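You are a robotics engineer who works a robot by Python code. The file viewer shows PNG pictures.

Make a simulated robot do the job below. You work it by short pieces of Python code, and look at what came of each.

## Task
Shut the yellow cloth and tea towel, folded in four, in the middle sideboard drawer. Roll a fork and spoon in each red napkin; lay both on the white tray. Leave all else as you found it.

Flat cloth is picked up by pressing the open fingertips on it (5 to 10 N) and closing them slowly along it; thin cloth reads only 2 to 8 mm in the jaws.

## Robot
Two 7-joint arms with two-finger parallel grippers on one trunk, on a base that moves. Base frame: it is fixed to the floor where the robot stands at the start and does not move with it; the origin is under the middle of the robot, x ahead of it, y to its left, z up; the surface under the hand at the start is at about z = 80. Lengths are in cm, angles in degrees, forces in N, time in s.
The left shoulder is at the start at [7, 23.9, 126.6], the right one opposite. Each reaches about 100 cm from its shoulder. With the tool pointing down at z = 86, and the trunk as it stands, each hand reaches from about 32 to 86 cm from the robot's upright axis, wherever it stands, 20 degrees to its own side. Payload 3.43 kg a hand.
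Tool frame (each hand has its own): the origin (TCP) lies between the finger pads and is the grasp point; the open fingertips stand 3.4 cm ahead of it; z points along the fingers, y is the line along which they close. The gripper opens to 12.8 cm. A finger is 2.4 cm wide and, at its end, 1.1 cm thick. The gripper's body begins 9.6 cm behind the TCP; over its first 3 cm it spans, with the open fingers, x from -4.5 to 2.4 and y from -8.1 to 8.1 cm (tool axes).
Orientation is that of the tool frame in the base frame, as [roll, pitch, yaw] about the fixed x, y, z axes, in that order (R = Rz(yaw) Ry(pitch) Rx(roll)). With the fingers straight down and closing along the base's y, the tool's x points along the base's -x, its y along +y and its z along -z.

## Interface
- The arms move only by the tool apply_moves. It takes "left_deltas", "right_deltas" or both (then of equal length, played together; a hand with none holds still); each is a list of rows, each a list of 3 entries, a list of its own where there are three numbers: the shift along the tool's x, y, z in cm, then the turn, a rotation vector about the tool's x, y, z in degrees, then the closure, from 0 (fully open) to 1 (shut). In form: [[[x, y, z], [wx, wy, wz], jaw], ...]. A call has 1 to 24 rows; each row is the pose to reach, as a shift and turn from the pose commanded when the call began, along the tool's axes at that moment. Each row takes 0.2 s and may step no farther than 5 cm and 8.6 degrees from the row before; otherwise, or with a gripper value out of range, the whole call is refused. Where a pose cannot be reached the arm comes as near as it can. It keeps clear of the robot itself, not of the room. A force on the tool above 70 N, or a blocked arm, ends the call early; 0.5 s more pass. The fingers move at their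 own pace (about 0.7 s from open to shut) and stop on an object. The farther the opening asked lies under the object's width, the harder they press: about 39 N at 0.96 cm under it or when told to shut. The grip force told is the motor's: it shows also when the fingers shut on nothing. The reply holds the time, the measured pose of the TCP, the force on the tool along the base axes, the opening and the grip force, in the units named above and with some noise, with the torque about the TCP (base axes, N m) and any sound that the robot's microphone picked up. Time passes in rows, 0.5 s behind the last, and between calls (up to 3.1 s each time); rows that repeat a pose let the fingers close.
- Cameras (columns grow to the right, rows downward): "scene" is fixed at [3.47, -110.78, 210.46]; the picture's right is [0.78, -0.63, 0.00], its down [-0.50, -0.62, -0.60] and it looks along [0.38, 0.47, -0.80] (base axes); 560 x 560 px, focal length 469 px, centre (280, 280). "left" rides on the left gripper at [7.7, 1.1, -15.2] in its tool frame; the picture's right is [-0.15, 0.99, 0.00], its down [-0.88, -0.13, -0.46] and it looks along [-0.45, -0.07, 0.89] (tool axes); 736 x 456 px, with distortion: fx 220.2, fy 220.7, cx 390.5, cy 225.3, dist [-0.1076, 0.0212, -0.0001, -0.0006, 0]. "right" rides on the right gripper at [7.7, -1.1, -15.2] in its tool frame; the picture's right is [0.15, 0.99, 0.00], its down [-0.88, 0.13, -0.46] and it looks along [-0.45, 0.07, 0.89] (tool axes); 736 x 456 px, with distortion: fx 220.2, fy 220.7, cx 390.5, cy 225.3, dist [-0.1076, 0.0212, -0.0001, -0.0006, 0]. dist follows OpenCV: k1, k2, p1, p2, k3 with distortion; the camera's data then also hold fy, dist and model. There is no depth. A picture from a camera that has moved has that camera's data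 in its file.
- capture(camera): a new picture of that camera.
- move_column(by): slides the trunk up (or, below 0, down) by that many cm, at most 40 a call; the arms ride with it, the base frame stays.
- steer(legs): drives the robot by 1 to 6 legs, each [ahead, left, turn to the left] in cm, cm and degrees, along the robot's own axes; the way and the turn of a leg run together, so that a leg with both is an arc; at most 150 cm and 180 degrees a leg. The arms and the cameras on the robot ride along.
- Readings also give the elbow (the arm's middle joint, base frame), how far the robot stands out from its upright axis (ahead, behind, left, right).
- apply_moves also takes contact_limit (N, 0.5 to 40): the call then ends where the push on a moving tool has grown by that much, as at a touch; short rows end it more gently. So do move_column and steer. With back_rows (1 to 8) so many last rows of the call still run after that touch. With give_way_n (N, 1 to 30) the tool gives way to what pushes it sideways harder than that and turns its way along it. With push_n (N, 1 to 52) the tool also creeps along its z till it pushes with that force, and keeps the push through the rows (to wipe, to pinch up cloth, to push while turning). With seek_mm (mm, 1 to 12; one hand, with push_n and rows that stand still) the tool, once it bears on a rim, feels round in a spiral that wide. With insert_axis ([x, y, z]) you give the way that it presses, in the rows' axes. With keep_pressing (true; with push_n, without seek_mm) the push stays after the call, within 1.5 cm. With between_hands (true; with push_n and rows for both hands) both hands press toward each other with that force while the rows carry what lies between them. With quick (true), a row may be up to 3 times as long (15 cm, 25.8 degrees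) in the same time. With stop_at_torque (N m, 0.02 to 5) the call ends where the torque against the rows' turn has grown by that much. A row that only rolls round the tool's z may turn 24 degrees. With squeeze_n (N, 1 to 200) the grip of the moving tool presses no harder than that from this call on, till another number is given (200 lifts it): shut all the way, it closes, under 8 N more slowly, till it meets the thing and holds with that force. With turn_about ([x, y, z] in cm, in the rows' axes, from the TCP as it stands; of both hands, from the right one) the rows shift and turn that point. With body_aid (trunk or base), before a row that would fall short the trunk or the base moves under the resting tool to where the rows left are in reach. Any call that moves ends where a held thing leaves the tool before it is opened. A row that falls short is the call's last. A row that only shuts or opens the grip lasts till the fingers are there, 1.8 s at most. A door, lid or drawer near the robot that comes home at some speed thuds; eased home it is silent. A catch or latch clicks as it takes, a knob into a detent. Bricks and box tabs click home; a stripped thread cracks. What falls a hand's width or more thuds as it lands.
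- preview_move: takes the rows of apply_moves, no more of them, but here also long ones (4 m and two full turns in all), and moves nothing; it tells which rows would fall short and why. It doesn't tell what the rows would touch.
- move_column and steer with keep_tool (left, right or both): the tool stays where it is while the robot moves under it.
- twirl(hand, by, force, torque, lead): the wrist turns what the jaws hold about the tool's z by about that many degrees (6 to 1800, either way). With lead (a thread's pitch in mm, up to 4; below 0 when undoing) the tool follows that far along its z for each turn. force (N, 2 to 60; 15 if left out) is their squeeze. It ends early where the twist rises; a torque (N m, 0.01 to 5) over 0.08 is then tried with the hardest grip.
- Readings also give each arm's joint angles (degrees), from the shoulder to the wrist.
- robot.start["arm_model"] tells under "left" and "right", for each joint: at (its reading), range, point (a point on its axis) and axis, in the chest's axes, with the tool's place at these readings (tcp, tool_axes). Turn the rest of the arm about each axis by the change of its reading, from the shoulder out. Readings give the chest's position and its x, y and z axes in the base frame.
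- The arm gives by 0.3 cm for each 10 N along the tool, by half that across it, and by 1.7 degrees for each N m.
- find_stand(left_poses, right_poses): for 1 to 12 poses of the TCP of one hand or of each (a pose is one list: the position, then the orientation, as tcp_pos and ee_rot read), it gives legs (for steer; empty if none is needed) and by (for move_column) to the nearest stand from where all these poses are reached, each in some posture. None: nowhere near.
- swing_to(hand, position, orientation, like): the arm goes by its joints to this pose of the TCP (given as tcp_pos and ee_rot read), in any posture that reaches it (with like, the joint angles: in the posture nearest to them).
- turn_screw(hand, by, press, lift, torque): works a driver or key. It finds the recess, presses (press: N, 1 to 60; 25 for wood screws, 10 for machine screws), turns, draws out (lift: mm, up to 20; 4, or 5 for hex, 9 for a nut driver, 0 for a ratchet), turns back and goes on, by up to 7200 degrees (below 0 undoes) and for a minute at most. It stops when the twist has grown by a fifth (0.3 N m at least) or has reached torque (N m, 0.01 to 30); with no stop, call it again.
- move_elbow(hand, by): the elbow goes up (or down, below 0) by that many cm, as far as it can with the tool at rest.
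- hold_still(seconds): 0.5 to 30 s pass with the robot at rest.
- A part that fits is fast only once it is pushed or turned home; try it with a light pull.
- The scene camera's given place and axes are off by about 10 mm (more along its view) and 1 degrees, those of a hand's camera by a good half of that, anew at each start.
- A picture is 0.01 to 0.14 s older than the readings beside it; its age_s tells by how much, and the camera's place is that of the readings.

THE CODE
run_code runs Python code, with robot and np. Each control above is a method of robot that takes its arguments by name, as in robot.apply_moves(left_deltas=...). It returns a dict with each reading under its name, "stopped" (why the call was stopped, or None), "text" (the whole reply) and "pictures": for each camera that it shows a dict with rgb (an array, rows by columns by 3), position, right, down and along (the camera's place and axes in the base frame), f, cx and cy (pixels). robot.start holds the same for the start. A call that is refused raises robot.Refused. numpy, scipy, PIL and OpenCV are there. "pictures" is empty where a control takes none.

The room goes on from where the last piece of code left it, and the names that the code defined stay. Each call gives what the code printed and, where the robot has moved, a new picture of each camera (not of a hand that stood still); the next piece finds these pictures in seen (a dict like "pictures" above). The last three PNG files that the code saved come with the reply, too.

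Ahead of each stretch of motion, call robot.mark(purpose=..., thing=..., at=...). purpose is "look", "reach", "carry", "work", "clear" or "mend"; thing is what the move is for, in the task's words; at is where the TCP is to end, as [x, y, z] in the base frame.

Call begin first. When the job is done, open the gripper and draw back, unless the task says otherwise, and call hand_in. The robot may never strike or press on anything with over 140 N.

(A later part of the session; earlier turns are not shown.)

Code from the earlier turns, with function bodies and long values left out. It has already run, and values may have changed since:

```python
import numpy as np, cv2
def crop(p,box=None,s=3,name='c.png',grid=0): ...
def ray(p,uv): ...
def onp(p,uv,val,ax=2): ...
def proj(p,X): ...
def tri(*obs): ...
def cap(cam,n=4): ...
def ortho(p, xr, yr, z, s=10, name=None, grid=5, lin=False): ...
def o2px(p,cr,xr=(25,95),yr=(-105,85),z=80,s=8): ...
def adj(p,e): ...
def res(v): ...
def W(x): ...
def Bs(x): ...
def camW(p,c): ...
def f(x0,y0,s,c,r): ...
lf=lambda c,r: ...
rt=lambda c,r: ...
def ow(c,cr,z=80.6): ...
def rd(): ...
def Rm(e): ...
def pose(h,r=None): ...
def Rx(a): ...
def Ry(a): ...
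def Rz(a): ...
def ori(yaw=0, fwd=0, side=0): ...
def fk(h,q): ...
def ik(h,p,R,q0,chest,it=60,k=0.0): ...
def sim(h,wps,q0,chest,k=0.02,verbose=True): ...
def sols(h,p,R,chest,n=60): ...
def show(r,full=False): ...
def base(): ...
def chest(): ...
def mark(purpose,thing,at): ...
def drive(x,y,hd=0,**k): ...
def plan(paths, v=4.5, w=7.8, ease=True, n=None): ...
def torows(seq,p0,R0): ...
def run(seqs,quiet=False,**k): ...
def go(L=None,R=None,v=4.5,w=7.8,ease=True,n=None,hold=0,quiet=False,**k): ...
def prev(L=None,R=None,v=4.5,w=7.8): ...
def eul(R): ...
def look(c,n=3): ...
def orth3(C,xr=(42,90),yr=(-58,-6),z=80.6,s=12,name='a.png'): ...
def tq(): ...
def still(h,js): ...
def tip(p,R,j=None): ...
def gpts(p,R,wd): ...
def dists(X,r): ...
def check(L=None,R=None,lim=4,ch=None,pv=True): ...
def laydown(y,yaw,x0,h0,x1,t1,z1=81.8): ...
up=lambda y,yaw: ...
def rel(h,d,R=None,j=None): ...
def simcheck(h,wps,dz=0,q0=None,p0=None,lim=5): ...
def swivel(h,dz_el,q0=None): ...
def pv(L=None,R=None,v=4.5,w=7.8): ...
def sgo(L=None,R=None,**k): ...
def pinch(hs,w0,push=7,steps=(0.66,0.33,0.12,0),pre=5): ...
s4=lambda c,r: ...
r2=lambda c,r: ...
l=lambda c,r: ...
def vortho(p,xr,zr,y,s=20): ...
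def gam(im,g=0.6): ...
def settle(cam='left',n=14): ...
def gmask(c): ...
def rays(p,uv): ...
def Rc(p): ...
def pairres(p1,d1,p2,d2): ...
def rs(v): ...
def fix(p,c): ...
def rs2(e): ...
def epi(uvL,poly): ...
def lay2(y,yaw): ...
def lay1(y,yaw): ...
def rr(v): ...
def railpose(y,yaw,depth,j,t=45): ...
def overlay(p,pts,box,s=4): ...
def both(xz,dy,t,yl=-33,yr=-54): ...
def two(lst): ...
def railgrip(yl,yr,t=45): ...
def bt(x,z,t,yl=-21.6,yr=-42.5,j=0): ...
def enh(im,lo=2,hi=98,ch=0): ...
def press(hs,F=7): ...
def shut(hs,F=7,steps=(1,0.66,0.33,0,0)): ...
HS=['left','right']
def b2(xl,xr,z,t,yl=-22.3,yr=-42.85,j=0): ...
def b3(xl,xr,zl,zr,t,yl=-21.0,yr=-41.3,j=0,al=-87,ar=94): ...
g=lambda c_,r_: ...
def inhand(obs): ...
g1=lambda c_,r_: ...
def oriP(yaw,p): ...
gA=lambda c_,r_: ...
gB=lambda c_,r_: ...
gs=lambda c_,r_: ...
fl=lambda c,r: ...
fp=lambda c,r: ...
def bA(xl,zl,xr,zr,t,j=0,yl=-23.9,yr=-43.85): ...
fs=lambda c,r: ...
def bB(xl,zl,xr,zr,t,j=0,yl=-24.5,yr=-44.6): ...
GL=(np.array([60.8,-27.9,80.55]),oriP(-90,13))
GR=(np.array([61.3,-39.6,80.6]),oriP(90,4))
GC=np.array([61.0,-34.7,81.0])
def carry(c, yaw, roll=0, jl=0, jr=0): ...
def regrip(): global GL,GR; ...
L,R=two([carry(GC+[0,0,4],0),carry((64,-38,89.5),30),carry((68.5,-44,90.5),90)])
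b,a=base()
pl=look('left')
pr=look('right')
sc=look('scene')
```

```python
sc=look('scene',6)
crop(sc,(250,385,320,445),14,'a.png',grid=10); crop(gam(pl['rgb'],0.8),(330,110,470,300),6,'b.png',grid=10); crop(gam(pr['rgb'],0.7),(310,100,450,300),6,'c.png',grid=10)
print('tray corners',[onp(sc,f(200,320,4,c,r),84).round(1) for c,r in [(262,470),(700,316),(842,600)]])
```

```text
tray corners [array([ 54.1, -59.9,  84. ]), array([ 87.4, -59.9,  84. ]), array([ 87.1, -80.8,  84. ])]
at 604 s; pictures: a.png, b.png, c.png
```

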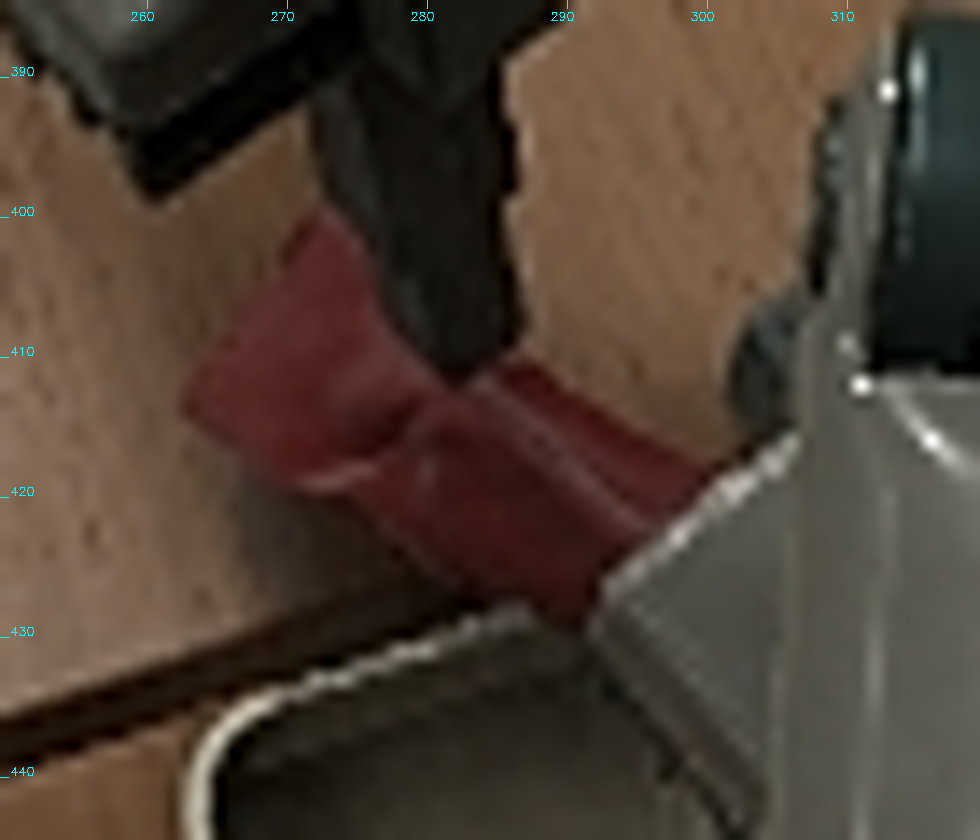

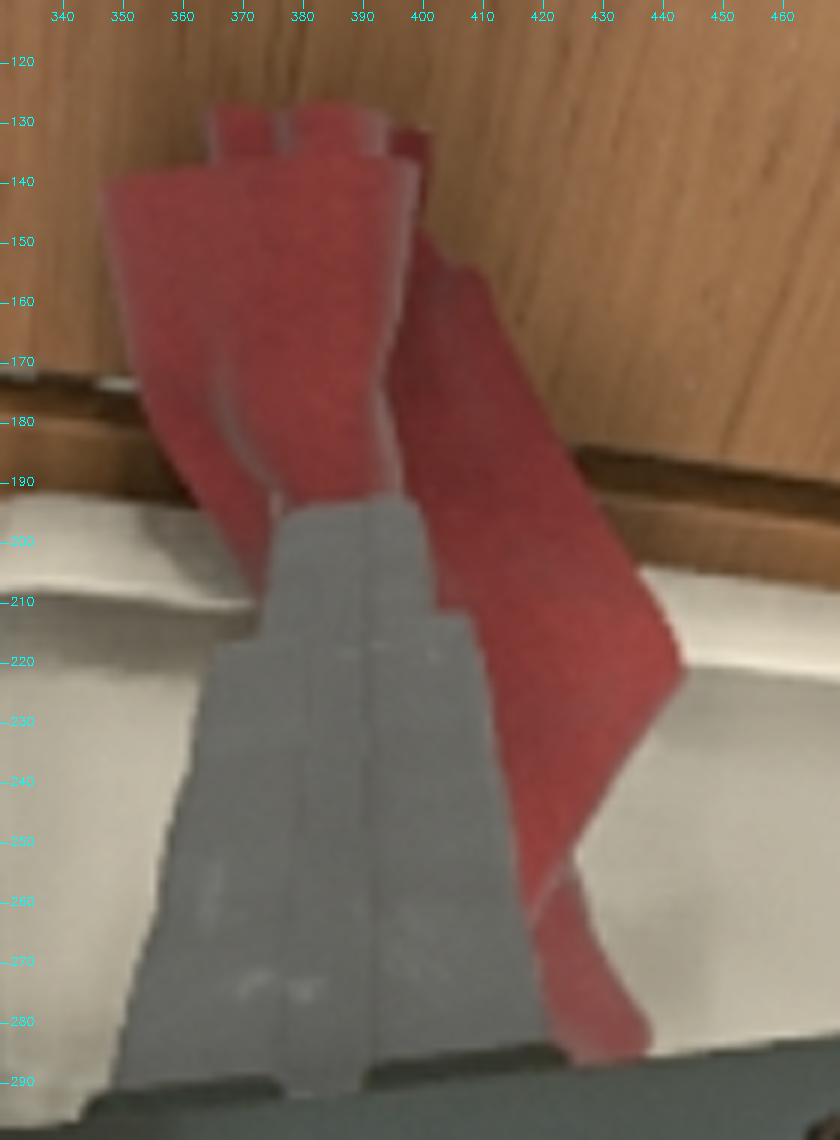

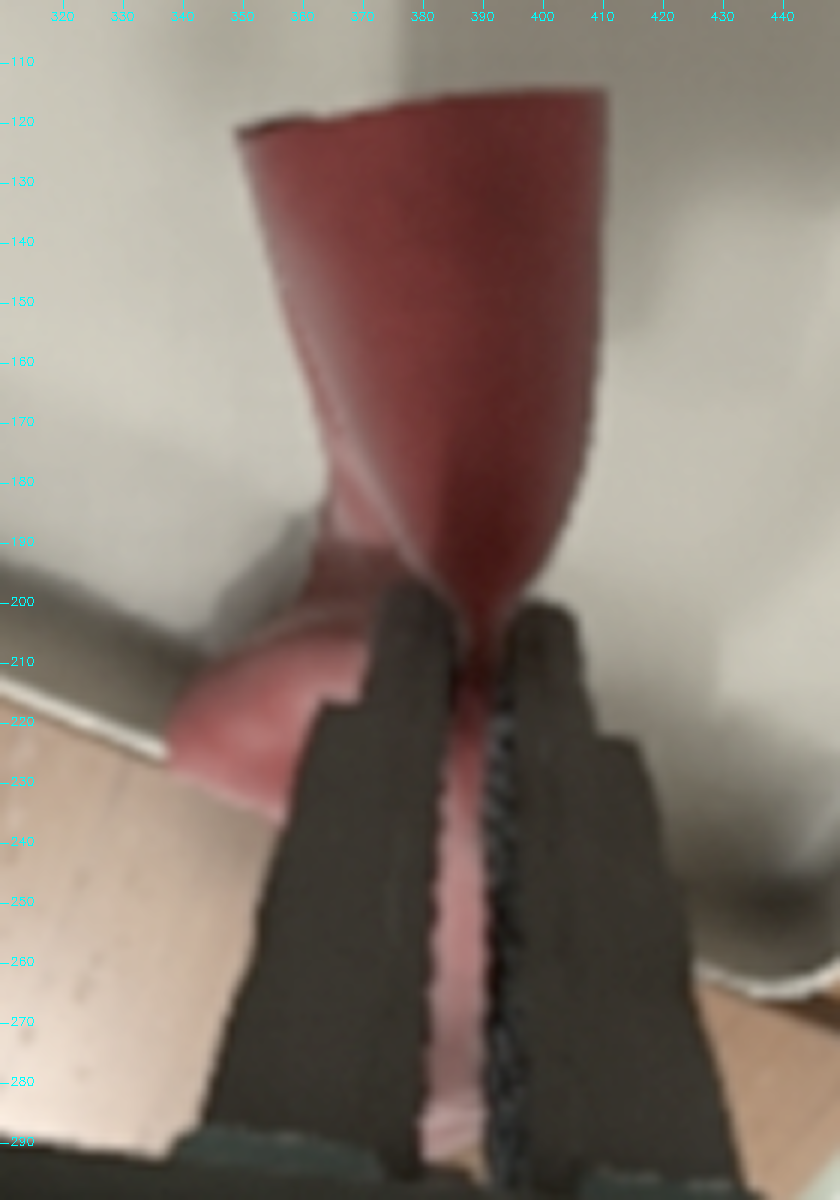

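```python
print('head near corner',tri((pl,(347,140)),(sc,(262.8,413.7))))
print('head far corner',tri((pl,(398,137)),(sc,(272,399.5))))
print('kink',tri((pl,(374,192)),(sc,(278.5,415))))
print('tail on rim',tri((pl,(443,221)),(pr,(337,224))))
print('tail end',tri((pl,(438,282)),(pr,(364,178))))
for z in (87,88.5,90,91.5): print(z,onp(pr,(349,121),z).round(1),onp(pr,(410,115),z).round(1))
r=rd(); print({k:v for k,v in r.items() if 'torque' in k or 'force' in k})
```

```text
head near corner (array([ 55.87, -52.34,  81.47]), [0.09, 0.09])
head far corner (array([ 60.04, -50.3 ,  84.2 ]), [0.56, 0.56])
kink (array([ 59.3 , -55.76,  85.42]), [0.18, 0.18])
tail on rim (array([ 68.37, -59.82,  83.46]), [0.09, 0.09])
tail end (array([ 68.57, -67.51,  87.21]), [0.74, 0.74])
87 [ 70.8 -71.6  87. ] [ 66.7 -74.1  87. ]
88.5 [ 70.6 -71.8  88.5] [ 66.8 -74.1  88.5]
90 [ 70.4 -72.1  90. ] [ 67.  -74.2  90. ]
91.5 [ 70.2 -72.3  91.5] [ 67.1 -74.2  91.5]
{'left_contact_force': [1.1, -0.2, 0.6], 'left_wrist_torque': [0.05, 0.18, -0.09], 'left_finger_force': 1.3, 'right_contact_force': [0.1, -0.4, -1.0], 'right_wrist_torque': [0.06, 0.0, 0.0], 'right_finger_force': 30.9, 'left_mean force': [0.05, -0.46, 1.02], 'right_mean force': [0.43, -0.54, 0.45]}
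at 604 s; pictures: none, as the robot has not moved
```

```python
Rl=oriP(-64.5,13)
L=[tip((59.2,-53.4,88.3),Rl,7),tip((58.2,-52.7,86.0),Rl,7)]
check(L,None)
mark('mend','red napkin roll',tip((58.2,-52.7,81.2),Rl)[0])
go(L,None,n=4,hold=1,squeeze_n=200)
pl=look('left'); sc=look('scene',5)
crop(gam(pl['rgb'],0.8),(310,110,490,300),6,'b.png',grid=10); crop(sc,(240,375,320,445),12,'a.png',grid=10)
```

```text
left ikerr 0.0 q [  78.   25. -106.  105.   68.  -61.   21.] elb [ 49. -16. 123.] {'tray': (3.2, '5/5')}
3 rows: every row is in reach
t 604.8 stopped: None
  l [ 57.83 -52.08  89.37] z [ 0.1  -0.2  -0.97] y [0.9  0.43 0.  ] F [ 0.1 -0.4  1.4] w 6.98 gf 0.1 q [  77   25 -106  106   67  -62   22] elb [ 49. -16. 123.]
  r [ 64.85 -66.24  91.37] z [-0.03  0.07 -1.  ] y [-0.95 -0.31  0.  ] F [ 0.1 -0.1 -0.9] w 0.64 gf 30.4 q [ 64  28 -78  92  70 -87 -46] elb [ 47. -96. 116.]
  | left joints allow a turn about the tool's z of: [210.0, -200.0]
at 605 s; pictures: scene, left, b.png, a.png
```

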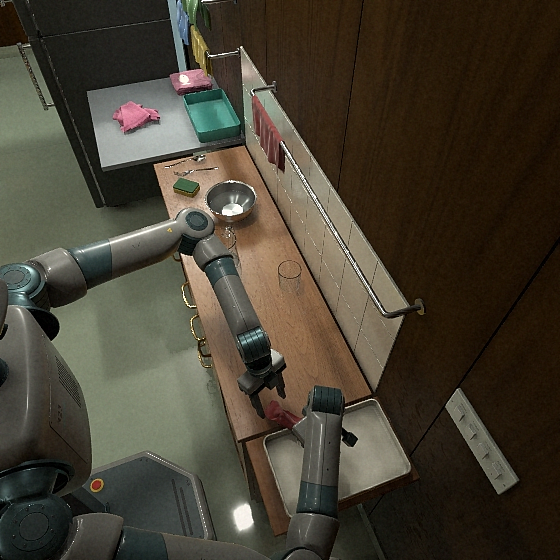

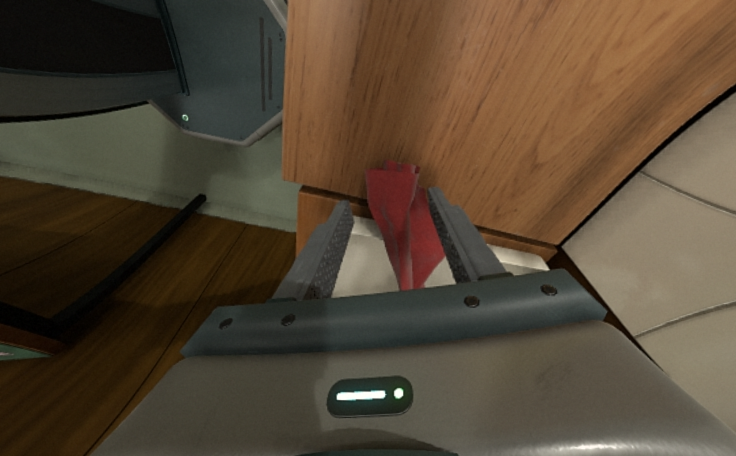

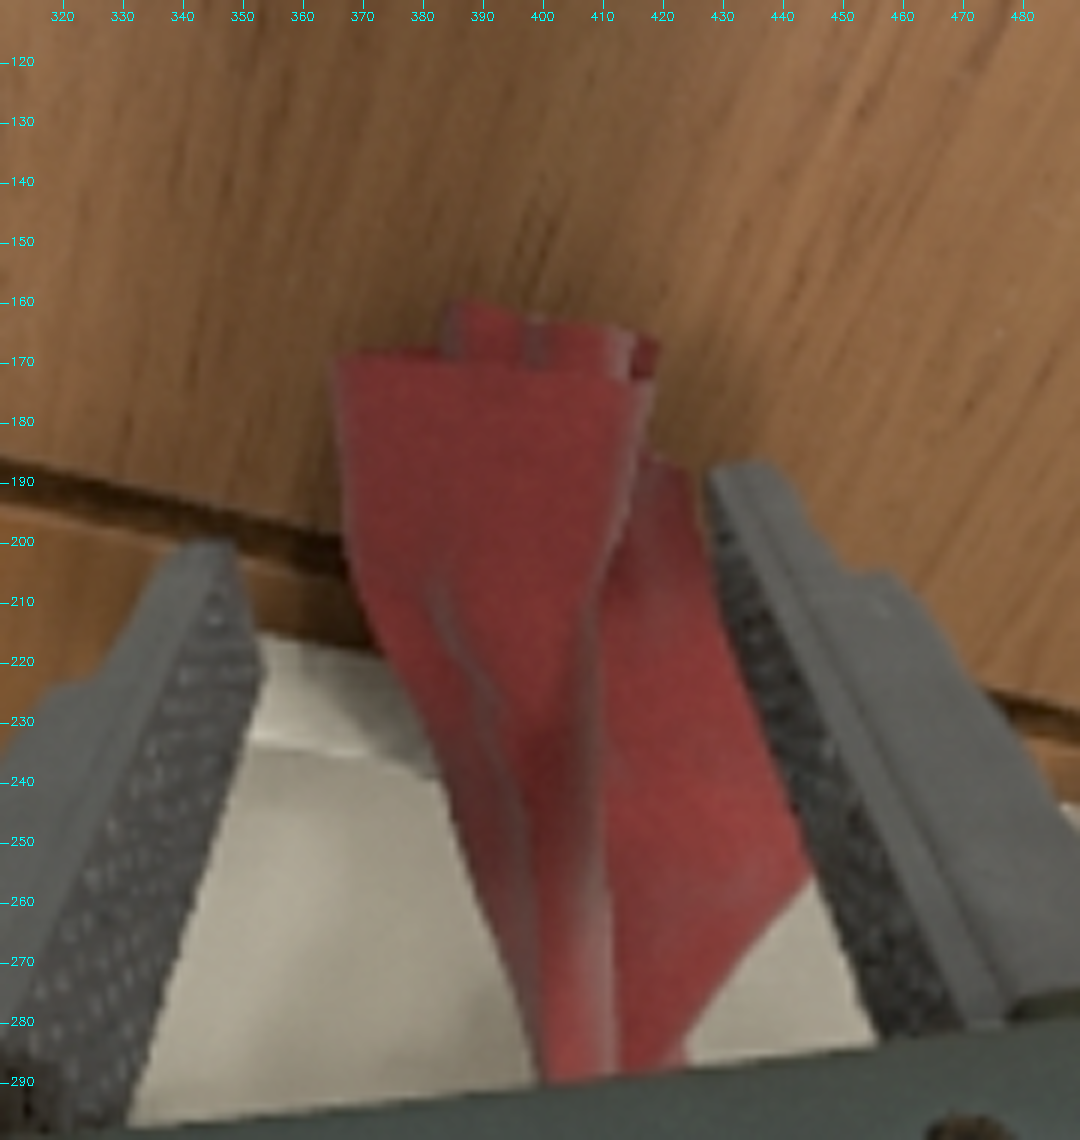

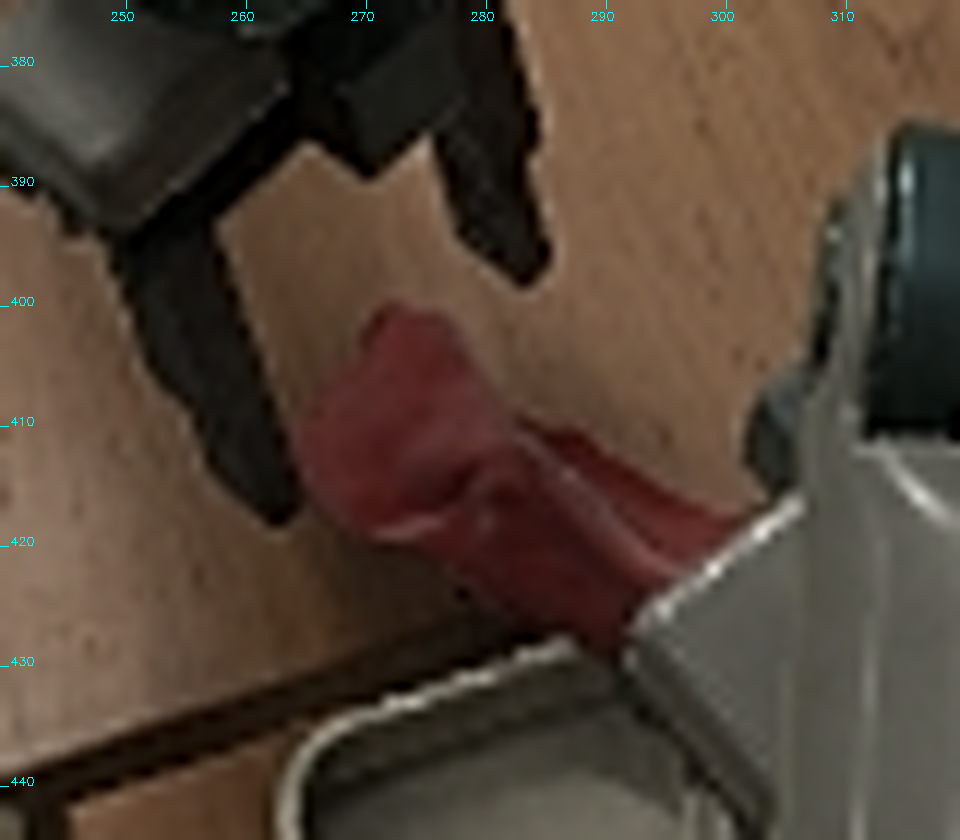

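```python
r=go([tip((58.35,-52.9,81.0),Rl,7)],None,v=1.6,contact_limit=4)
if not r['stopped']:
    go([tip((58.35,-52.9,81.0),Rl,0)],None,n=6,hold=2)
pl=look('left'); pr=look('right'); sc=look('scene',5)
crop(gam(pl['rgb'],0.8),(310,110,490,300),6,'b.png',grid=10); crop(sc,(240,375,320,445),12,'a.png',grid=10); crop(gam(pr['rgb'],0.7),(310,100,450,300),6,'c.png',grid=10)
```

```text
t 607.3 stopped: None
  l [ 58.02 -52.27  84.27] z [ 0.1  -0.2  -0.97] y [0.9  0.43 0.  ] F [ 0.5 -0.6  1.3] w 6.98 gf 0.0 q [  73   23 -108  101   64  -58   21] elb [ 48. -17. 120.]
  r [ 64.84 -66.23  91.38] z [-0.03  0.07 -1.  ] y [-0.95 -0.31  0.  ] F [ 0.3 -0.3 -0.4] w 0.64 gf 31.1 q [ 64  28 -78  92  70 -87 -46] elb [ 47. -96. 116.]
  | left joints allow a turn about the tool's z of: [210.0, -210.0]
t 611.1 stopped: None
  l [ 57.52 -52.41  84.25] z [ 0.08 -0.21 -0.97] y [ 0.91  0.41 -0.01] F [-10.9  -3.2   1.7] w 0.74 gf 32.6 q [  73   23 -108  101   65  -58   19] elb [ 48. -17. 120.]
  r [ 65.27 -66.12  91.63] z [-0.01  0.07 -1.  ] y [-0.95 -0.32 -0.01] F [11.6  3.2 -0.2] w 0.86 gf 15.0 q [ 64  28 -78  92  70 -87 -46] elb [ 47. -96. 116.]
  | left joints allow a turn about the tool's z of: [210.0, -210.0]
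at 614 s; pictures: scene, left, b.png, a.png, c.png
```

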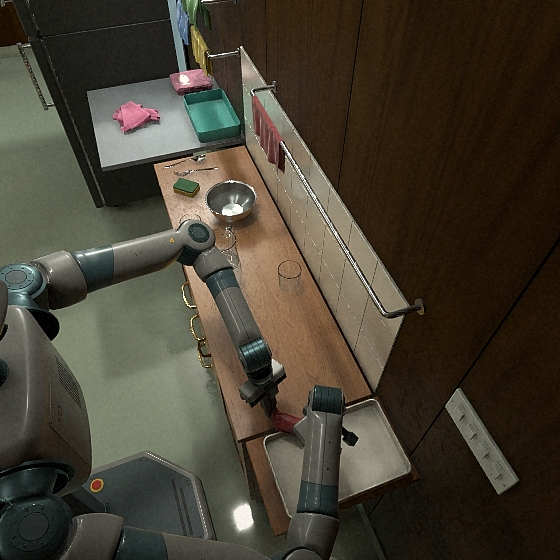

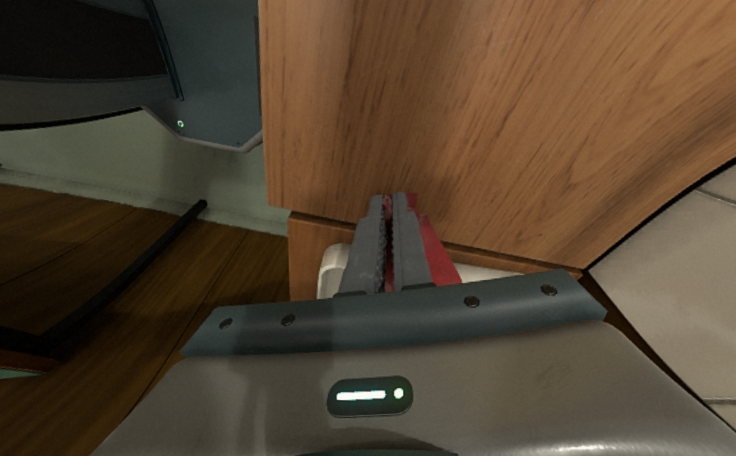

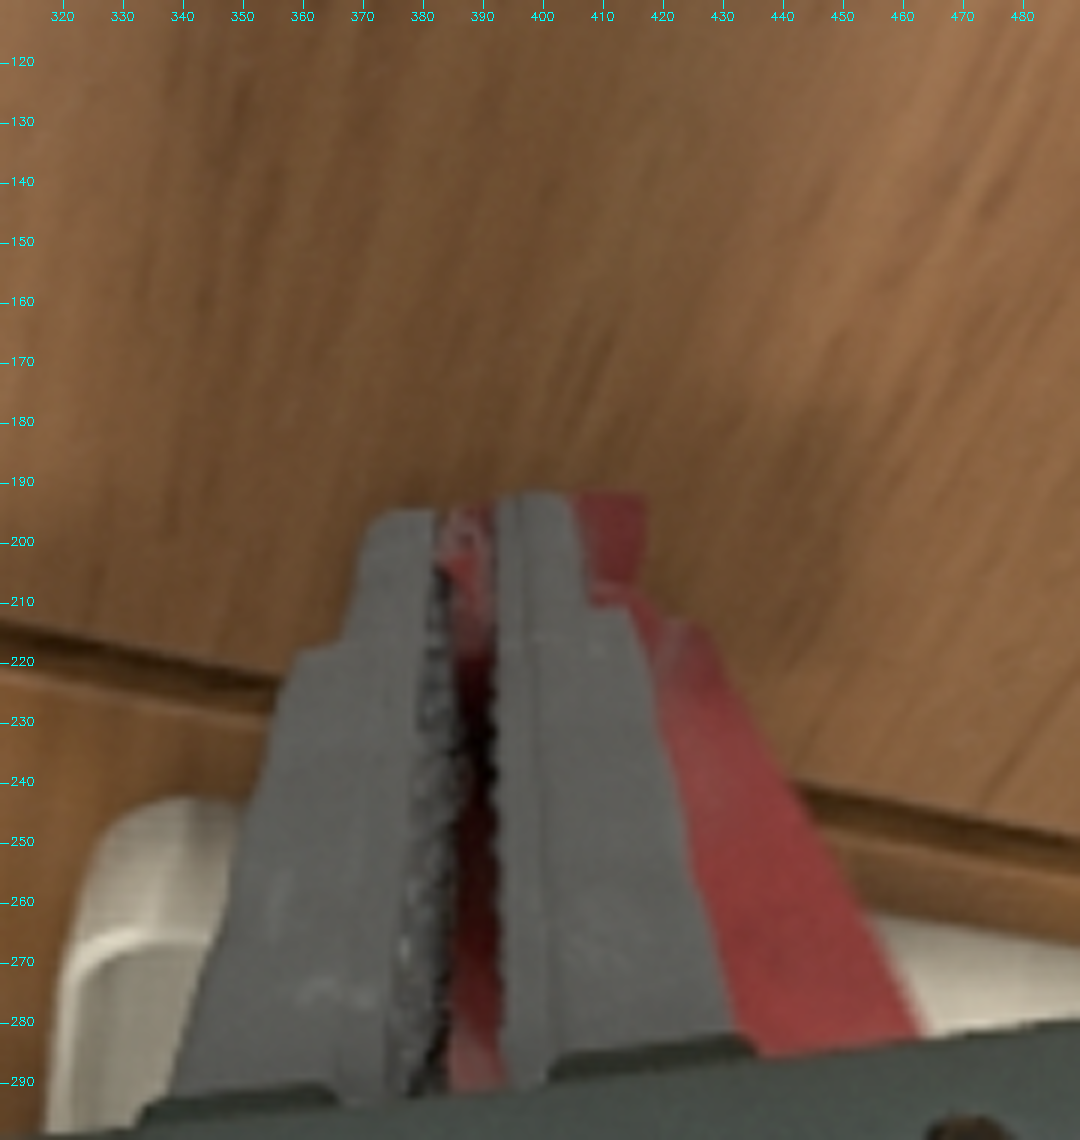

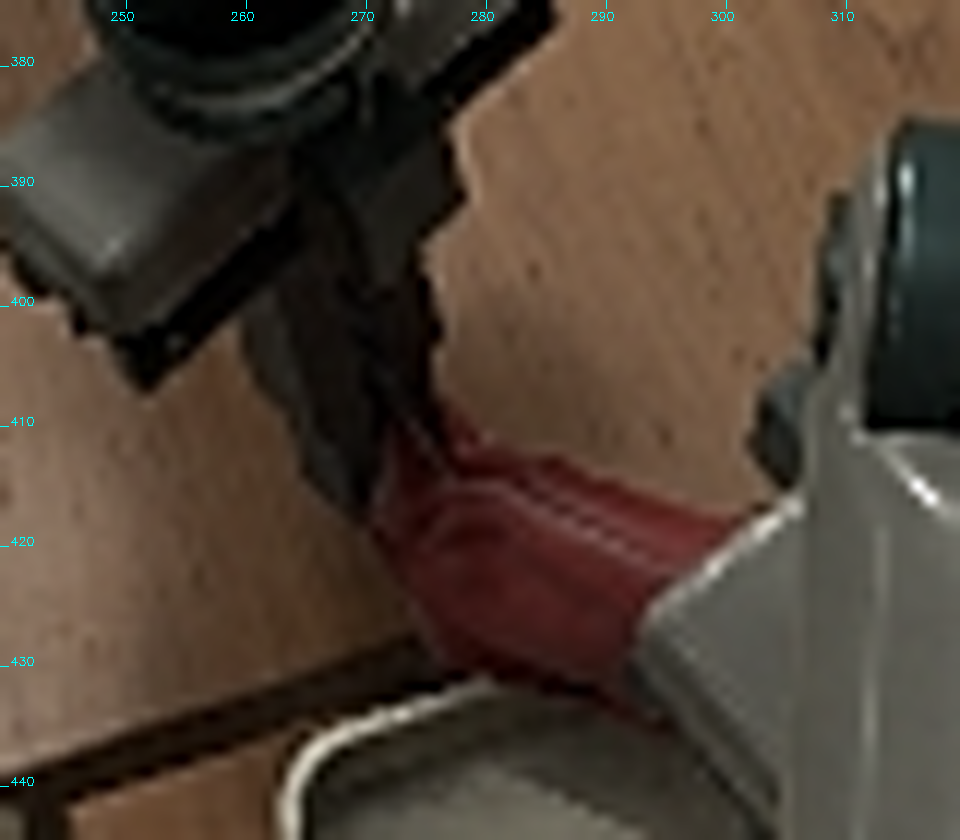

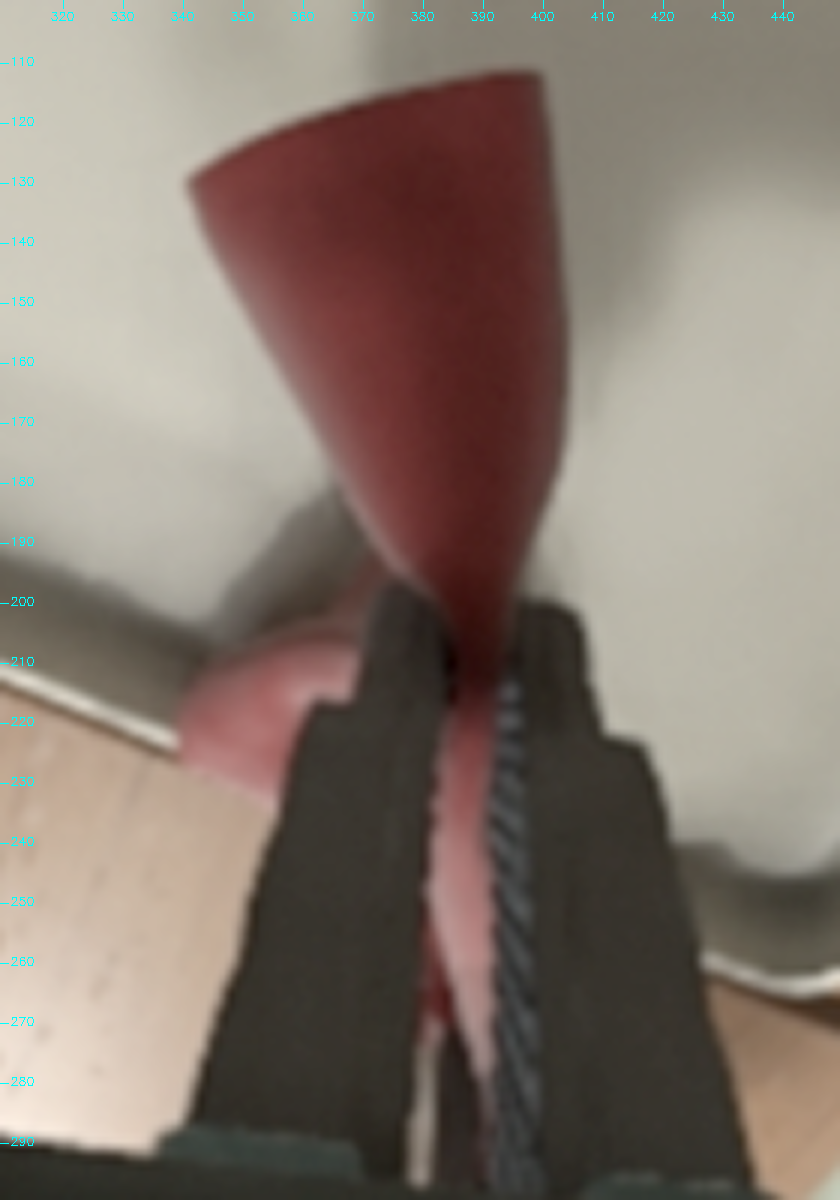

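```python
r=rd(); print({k:(W(v).round(2) if hasattr(v,'__len__') else v) for k,v in r.items() if 'torque' in k or 'force' in k})
print(r['text'])
print('tray corners',[onp(sc,f(200,320,4,c,r_),84).round(1) for c,r_ in [(262,470),(700,316),(842,600)]])
crop(sc,(230,370,430,540),5,'a.png')
```

```text
{'left_contact_force': array([-10.94,  -3.25,   1.7 ]), 'left_wrist_torque': array([ 0.03,  0.12, -0.52]), 'left_finger_force': 32.6, 'right_contact_force': array([11.6 ,  3.16, -0.2 ]), 'right_wrist_torque': array([ 0.18, -0.22,  0.23]), 'right_finger_force': 15.0, 'left_mean force': array([-11.46,  -4.1 ,   1.25]), 'right_mean force': array([11.75,  3.74, -0.43])}
t: 611.1
left_tcp_pos: [37.26, -68.31, 84.25]
left_ee_rot: [-179.2, 13.0, 95.4]
left_contact_force: [-11.4, 0.5, 1.7]
left_mean force: [-12.17, -0.13, 1.25]
left_wrist_torque: [0.07, 0.1, -0.52]
left_gripper_width: 0.74
left_finger_force: 32.6
left_joint angles: [73.3, 23.4, -107.7, 101.2, 65.0, -57.5, 19.2]
left_elbow: [40.2, -31.6, 120.1]
right_tcp_pos: [40.11, -83.8, 91.63]
right_ee_rot: [-179.3, 4.1, -90.5]
right_contact_force: [12.0, -0.8, -0.2]
right_mean force: [12.33, -0.3, -0.43]
right_wrist_torque: [0.1, -0.27, 0.23]
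right_gripper_width: 0.86
right_finger_force: 15.0
right_joint angles: [64.5, 28.2, -77.7, 92.3, 69.9, -87.1, -46.1]
right_elbow: [12.8, -106.2, 116.4]
left joints allow a turn about the tool's z of: [210.0, -210.0]
trunk travel left (down, up): [-80.8, 13.2]
robot x, y, heading: [-14.97, -53.73, -18.2]
stands out: [69.0, 30.0, 46.0, 49.0]
chest position: [-14.4, -53.85, 132.66]
chest axes: [[0.9504, -0.3111, -0.0046], [0.3111, 0.9504, 0.0002], [0.0043, -0.0016, 1.0]]
tray corners [array([ 54.1, -59.9,  84. ]), array([ 87.4, -59.9,  84. ]), array([ 87.1, -80.8,  84. ])]
at 614 s; pictures: a.png
```

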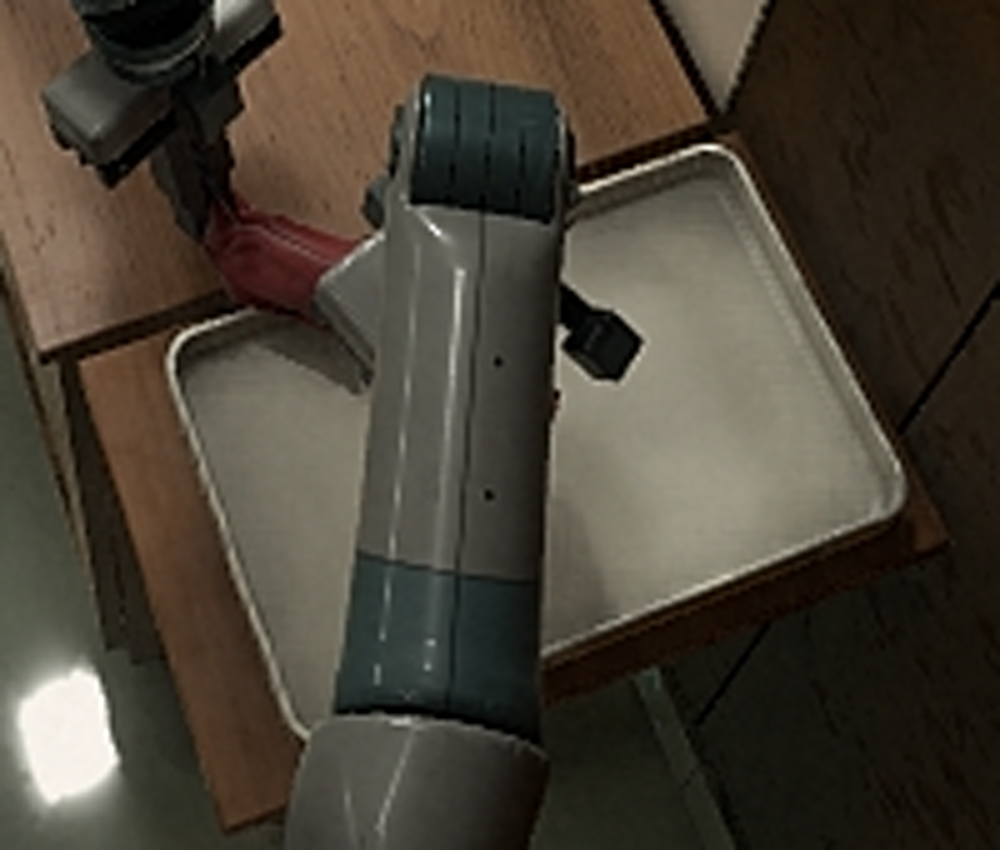

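```python
def gp(h):
    p,Rr=pose(h); return p+Rr[:,2]*(1.4 if h=='left' else 2.4)
def atgp(h,P,Rr,j=0): return (np.array(P,float)-Rr[:,2]*(1.4 if h=='left' else 2.4),Rr,j)
PL,PR=gp('left'),gp('right'); d=PL-PR; print(PL,PR,np.linalg.norm(d),np.degrees(np.arctan2(d[1],d[0])))
D=16.6
def lp(PR,phi,dz,D=D): 
    hz=np.sqrt(D*D-dz*dz); return PR+[hz*np.cos(np.radians(phi)),hz*np.sin(np.radians(phi)),dz]
mark('mend','red napkin roll',lp(PR,127,0))
go([atgp('left',lp(PR,123,-3.5),oriP(-66,12)),atgp('left',lp(PR,127,-0.3),oriP(-66,11))],None,v=1.2)
pl=look('left'); pr=look('right'); sc=look('scene',5)
r=rd(); print({k:(W(v).round(2) if hasattr(v,'__len__') else v) for k,v in r.items() if 'torque' in k})
crop(gam(pl['rgb'],0.8),(310,110,490,300),6,'b.png',grid=10); crop(sc,(240,375,320,445),12,'a.png',grid=10); crop(gam(pr['rgb'],0.7),(310,100,450,300),6,'c.png',grid=10)
```

```text
[ 57.63 -52.7   82.89] [ 65.24 -65.95  89.24] 16.54288794401111 119.88169541211504
t 616.6 stopped: None
  l [ 55.64 -52.27  90.33] z [ 0.08 -0.17 -0.98] y [0.91 0.42 0.01] F [ 2.3 -0.5 -1.7] w 0.64 gf 29.2 q [  78   24 -106  110   67  -65   25] elb [ 49. -16. 124.]
  r [ 64.81 -66.27  91.42] z [-0.03  0.07 -1.  ] y [-0.95 -0.33  0.01] F [-1.4 -0.5  0.7] w 1.02 gf 15.7 q [ 64  28 -78  92  71 -88 -47] elb [ 47. -96. 116.]
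  | left joints allow a turn about the tool's z of: [210.0, -190.0]
{'left_wrist_torque': array([ 0.25,  0.22, -0.17]), 'right_wrist_torque': array([0.1 , 0.15, 0.39])}
at 620 s; pictures: scene, right, left, b.png, a.png, c.png
```

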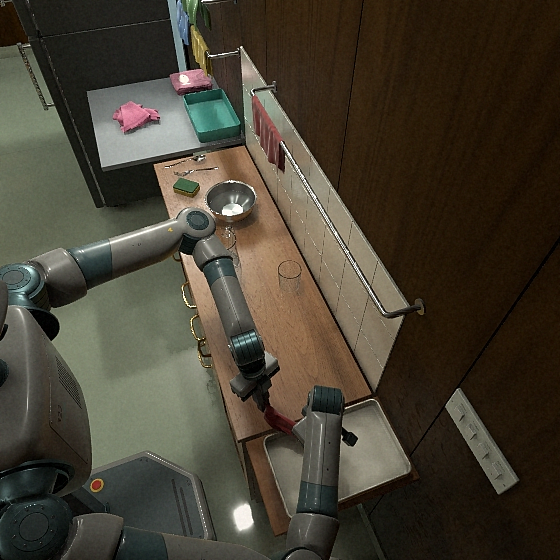

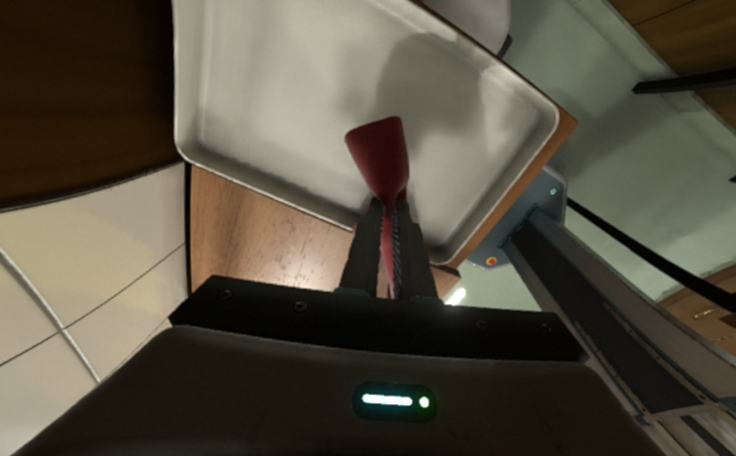

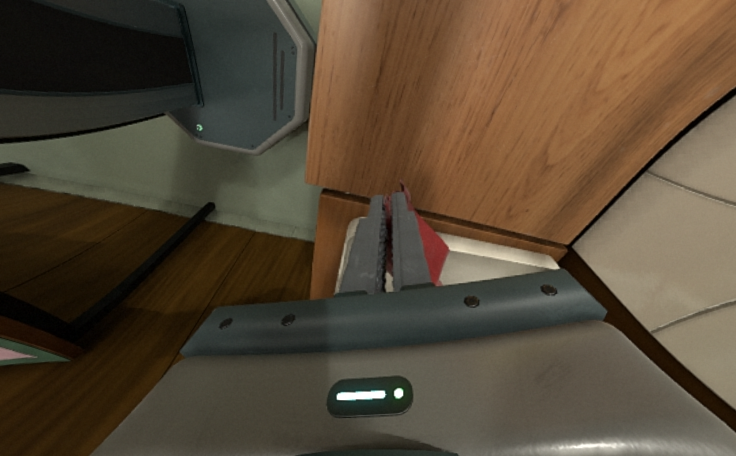

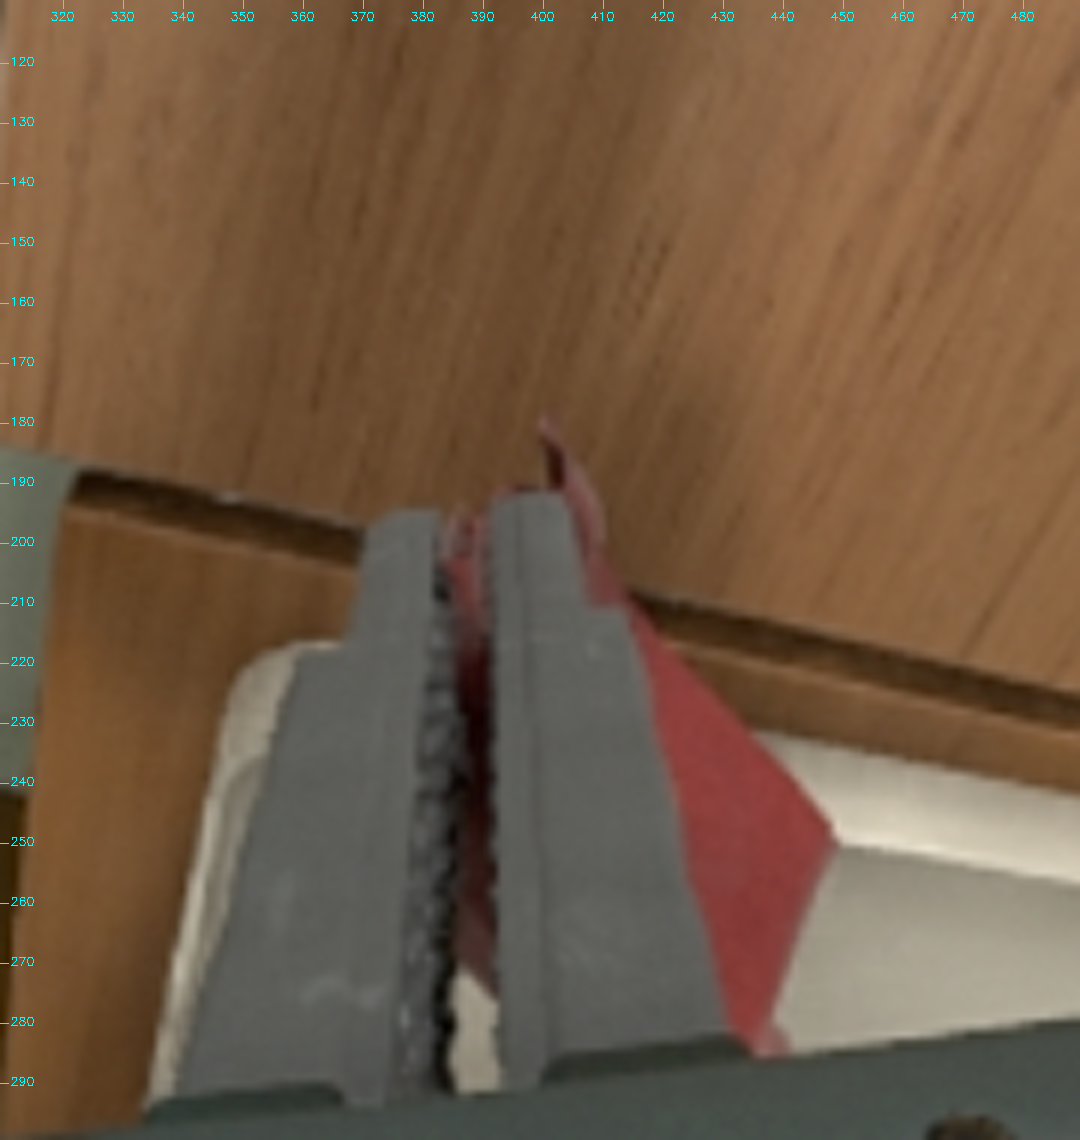

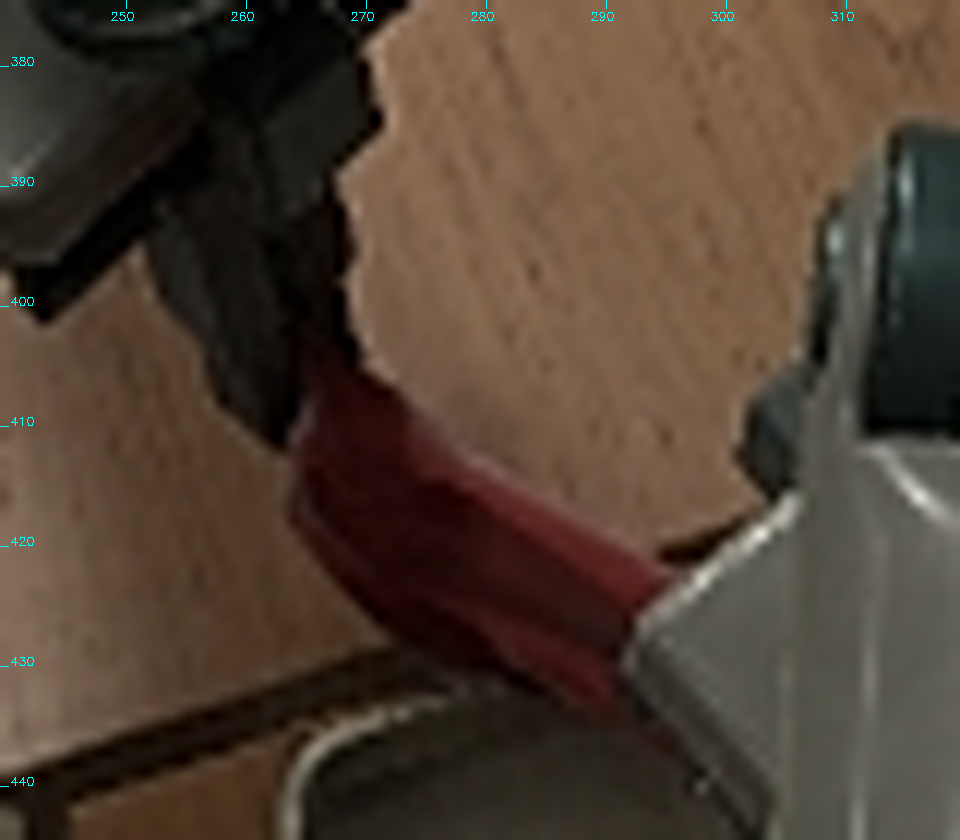

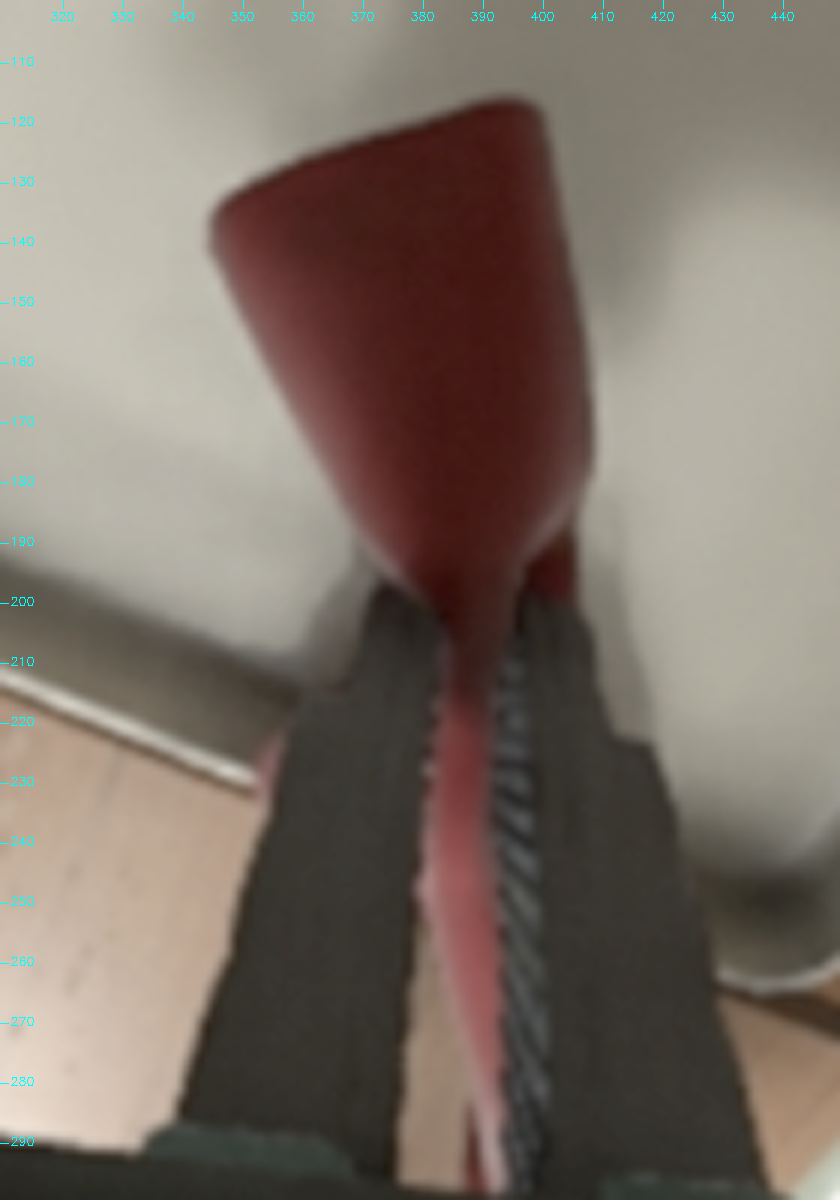

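```python
PL,PR=gp('left'),gp('right'); d=PL-PR; print(PL,PR,np.linalg.norm(d),np.degrees(np.arctan2(d[1],d[0])))
D=16.55
def asm(c,phi,roll=0,dl=-9.5,dr=-4,j=0,ll=11,lr=4,dz=0.3):
    # c: middle between the grip points; phi: azimuth from right to left hand; roll>0: tops lean to the tail side
    M=Rz(phi-90)@Ry(roll); c=np.array(c,float)
    return atgp('left',c+Rz(phi-90)@[0,D/2,dz],M@oriP(-90+dl,ll),j),atgp('right',c+Rz(phi-90)@[0,-D/2,-dz],M@oriP(90+dr,lr),j)
S1=[asm((61,-60.5,91),128,dr=-8),asm((64,-67,91.5),155),asm((66.7,-71.5,89.5),180,10)]
S2=[asm((66.7,-70,86.5),180,12),asm((66.7,-66.5,84.8),180,-8),asm((66.7,-64.3,83.9),180,-35)]
L,R=two(S1+S2); check(L,R)
print([np.round(a[0]+3.4*a[1][:,2],1) for a in L],[np.round(a[0]+3.4*a[1][:,2],1) for a in R])
```

```text
[ 55.76 -52.51  88.96] [ 64.74 -66.11  89.03] 16.298140765722003 123.45421308042977
left ikerr 0.0 q [  70.  -18. -112.   61.   66. -100.   73.] elb [ 47. -47. 118.] {'tray': (-2.1, '32/32'), 'side': (1.6, '32/32')}
right ikerr 0.0 q [  58.   22.  -67.   53.   96.  -69. -159.] elb [ 46. -92. 112.] {'wall': (2.4, '32/32'), 'tray': (-2.0, '32/32'), 'side': (1.7, '32/32')}
17 rows: every row is in reach
[array([ 56.1, -54.3,  89.3]), array([ 56.8, -63.7,  89.8]), array([ 58.8, -71.9,  87.9]), array([ 58.8, -70.5,  84.9]), array([ 58.8, -66.3,  83.1]), array([ 58.8, -63.2,  82.6])] [array([ 66.1, -67. ,  89.7]), array([ 71.4, -70.5,  90.2]), array([ 74.9, -71.7,  88.2]), array([ 74.9, -70.2,  85.2]), array([ 74.9, -66.4,  83.5]), array([ 74.9, -63.7,  82.8])]
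at 623 s; pictures: scene
```

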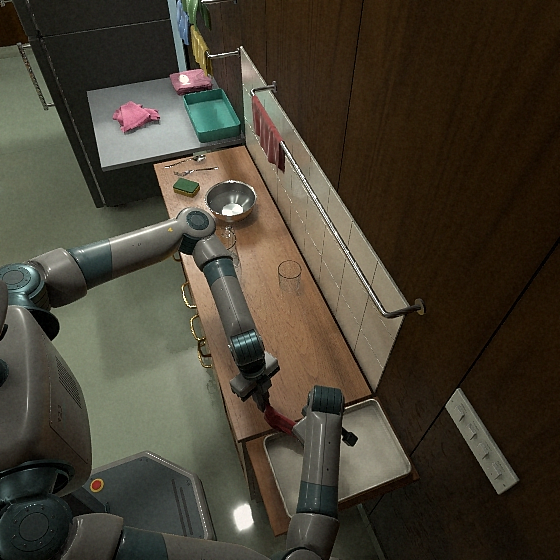

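```python
def asm(c,phi,roll=0,dl=-9.5,dr=-4,j=0,ll=11,lr=4,dz=0.1,D=16.35):
    M=Rz(phi-90)@Ry(roll); c=np.array(c,float)
    return atgp('left',c+Rz(phi-90)@[0,D/2,dz],M@oriP(-90+dl,ll),j),atgp('right',c+Rz(phi-90)@[0,-D/2,-dz],M@oriP(90+dr,lr),j)
S1=[asm((61,-60.5,91),128,dr=-9),asm((64,-67,91.5),155),asm((66.7,-71.5,89.8),180,10)]
L,R=two(S1)
mark('carry','red napkin roll',(58.3,-64.5,85.5))
r=go(L,R,v=2,w=3.5)
print({k:(W(v).round(2) if hasattr(v,'__len__') else v) for k,v in r.items() if 'torque' in k})
pl=look('left'); pr=look('right'); sc=look('scene',5)
crop(gam(pl['rgb'],0.8),(290,90,490,300),5,'b.png',grid=10); crop(sc,(240,370,430,540),6,'a.png',grid=10); crop(gam(pr['rgb'],0.7),(290,90,490,300),5,'c.png',grid=10)
```

```text
t 628.8 stopped: None
  l [ 58.31 -71.29  91.27] z [ 0.19 -0.2  -0.96] y [ 0.16  0.97 -0.17] F [-0.   0.1 -0.7] w 0.64 gf 29.4 q [ 71   1 -96  91  59 -73  84] elb [ 50. -33. 118.]
  r [ 75.01 -71.25  92.05] z [-0.07 -0.17 -0.98] y [-0.08 -0.98  0.17] F [-0.2  0.3  1.1] w 0.67 gf 12.0 q [  74   18  -86   63   73  -92 -128] elb [ 51. -89. 121.]
  | left joints allow a turn about the tool's z of: [270.0, -120.0]
  | right joints allow a turn about the tool's z of: [310.0, -40.0]
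{'left_wrist_torque': array([-0.19,  0.11, -0.27]), 'right_wrist_torque': array([0.1 , 0.07, 0.1 ])}
at 629 s; pictures: scene, right, left, b.png, a.png, c.png
```

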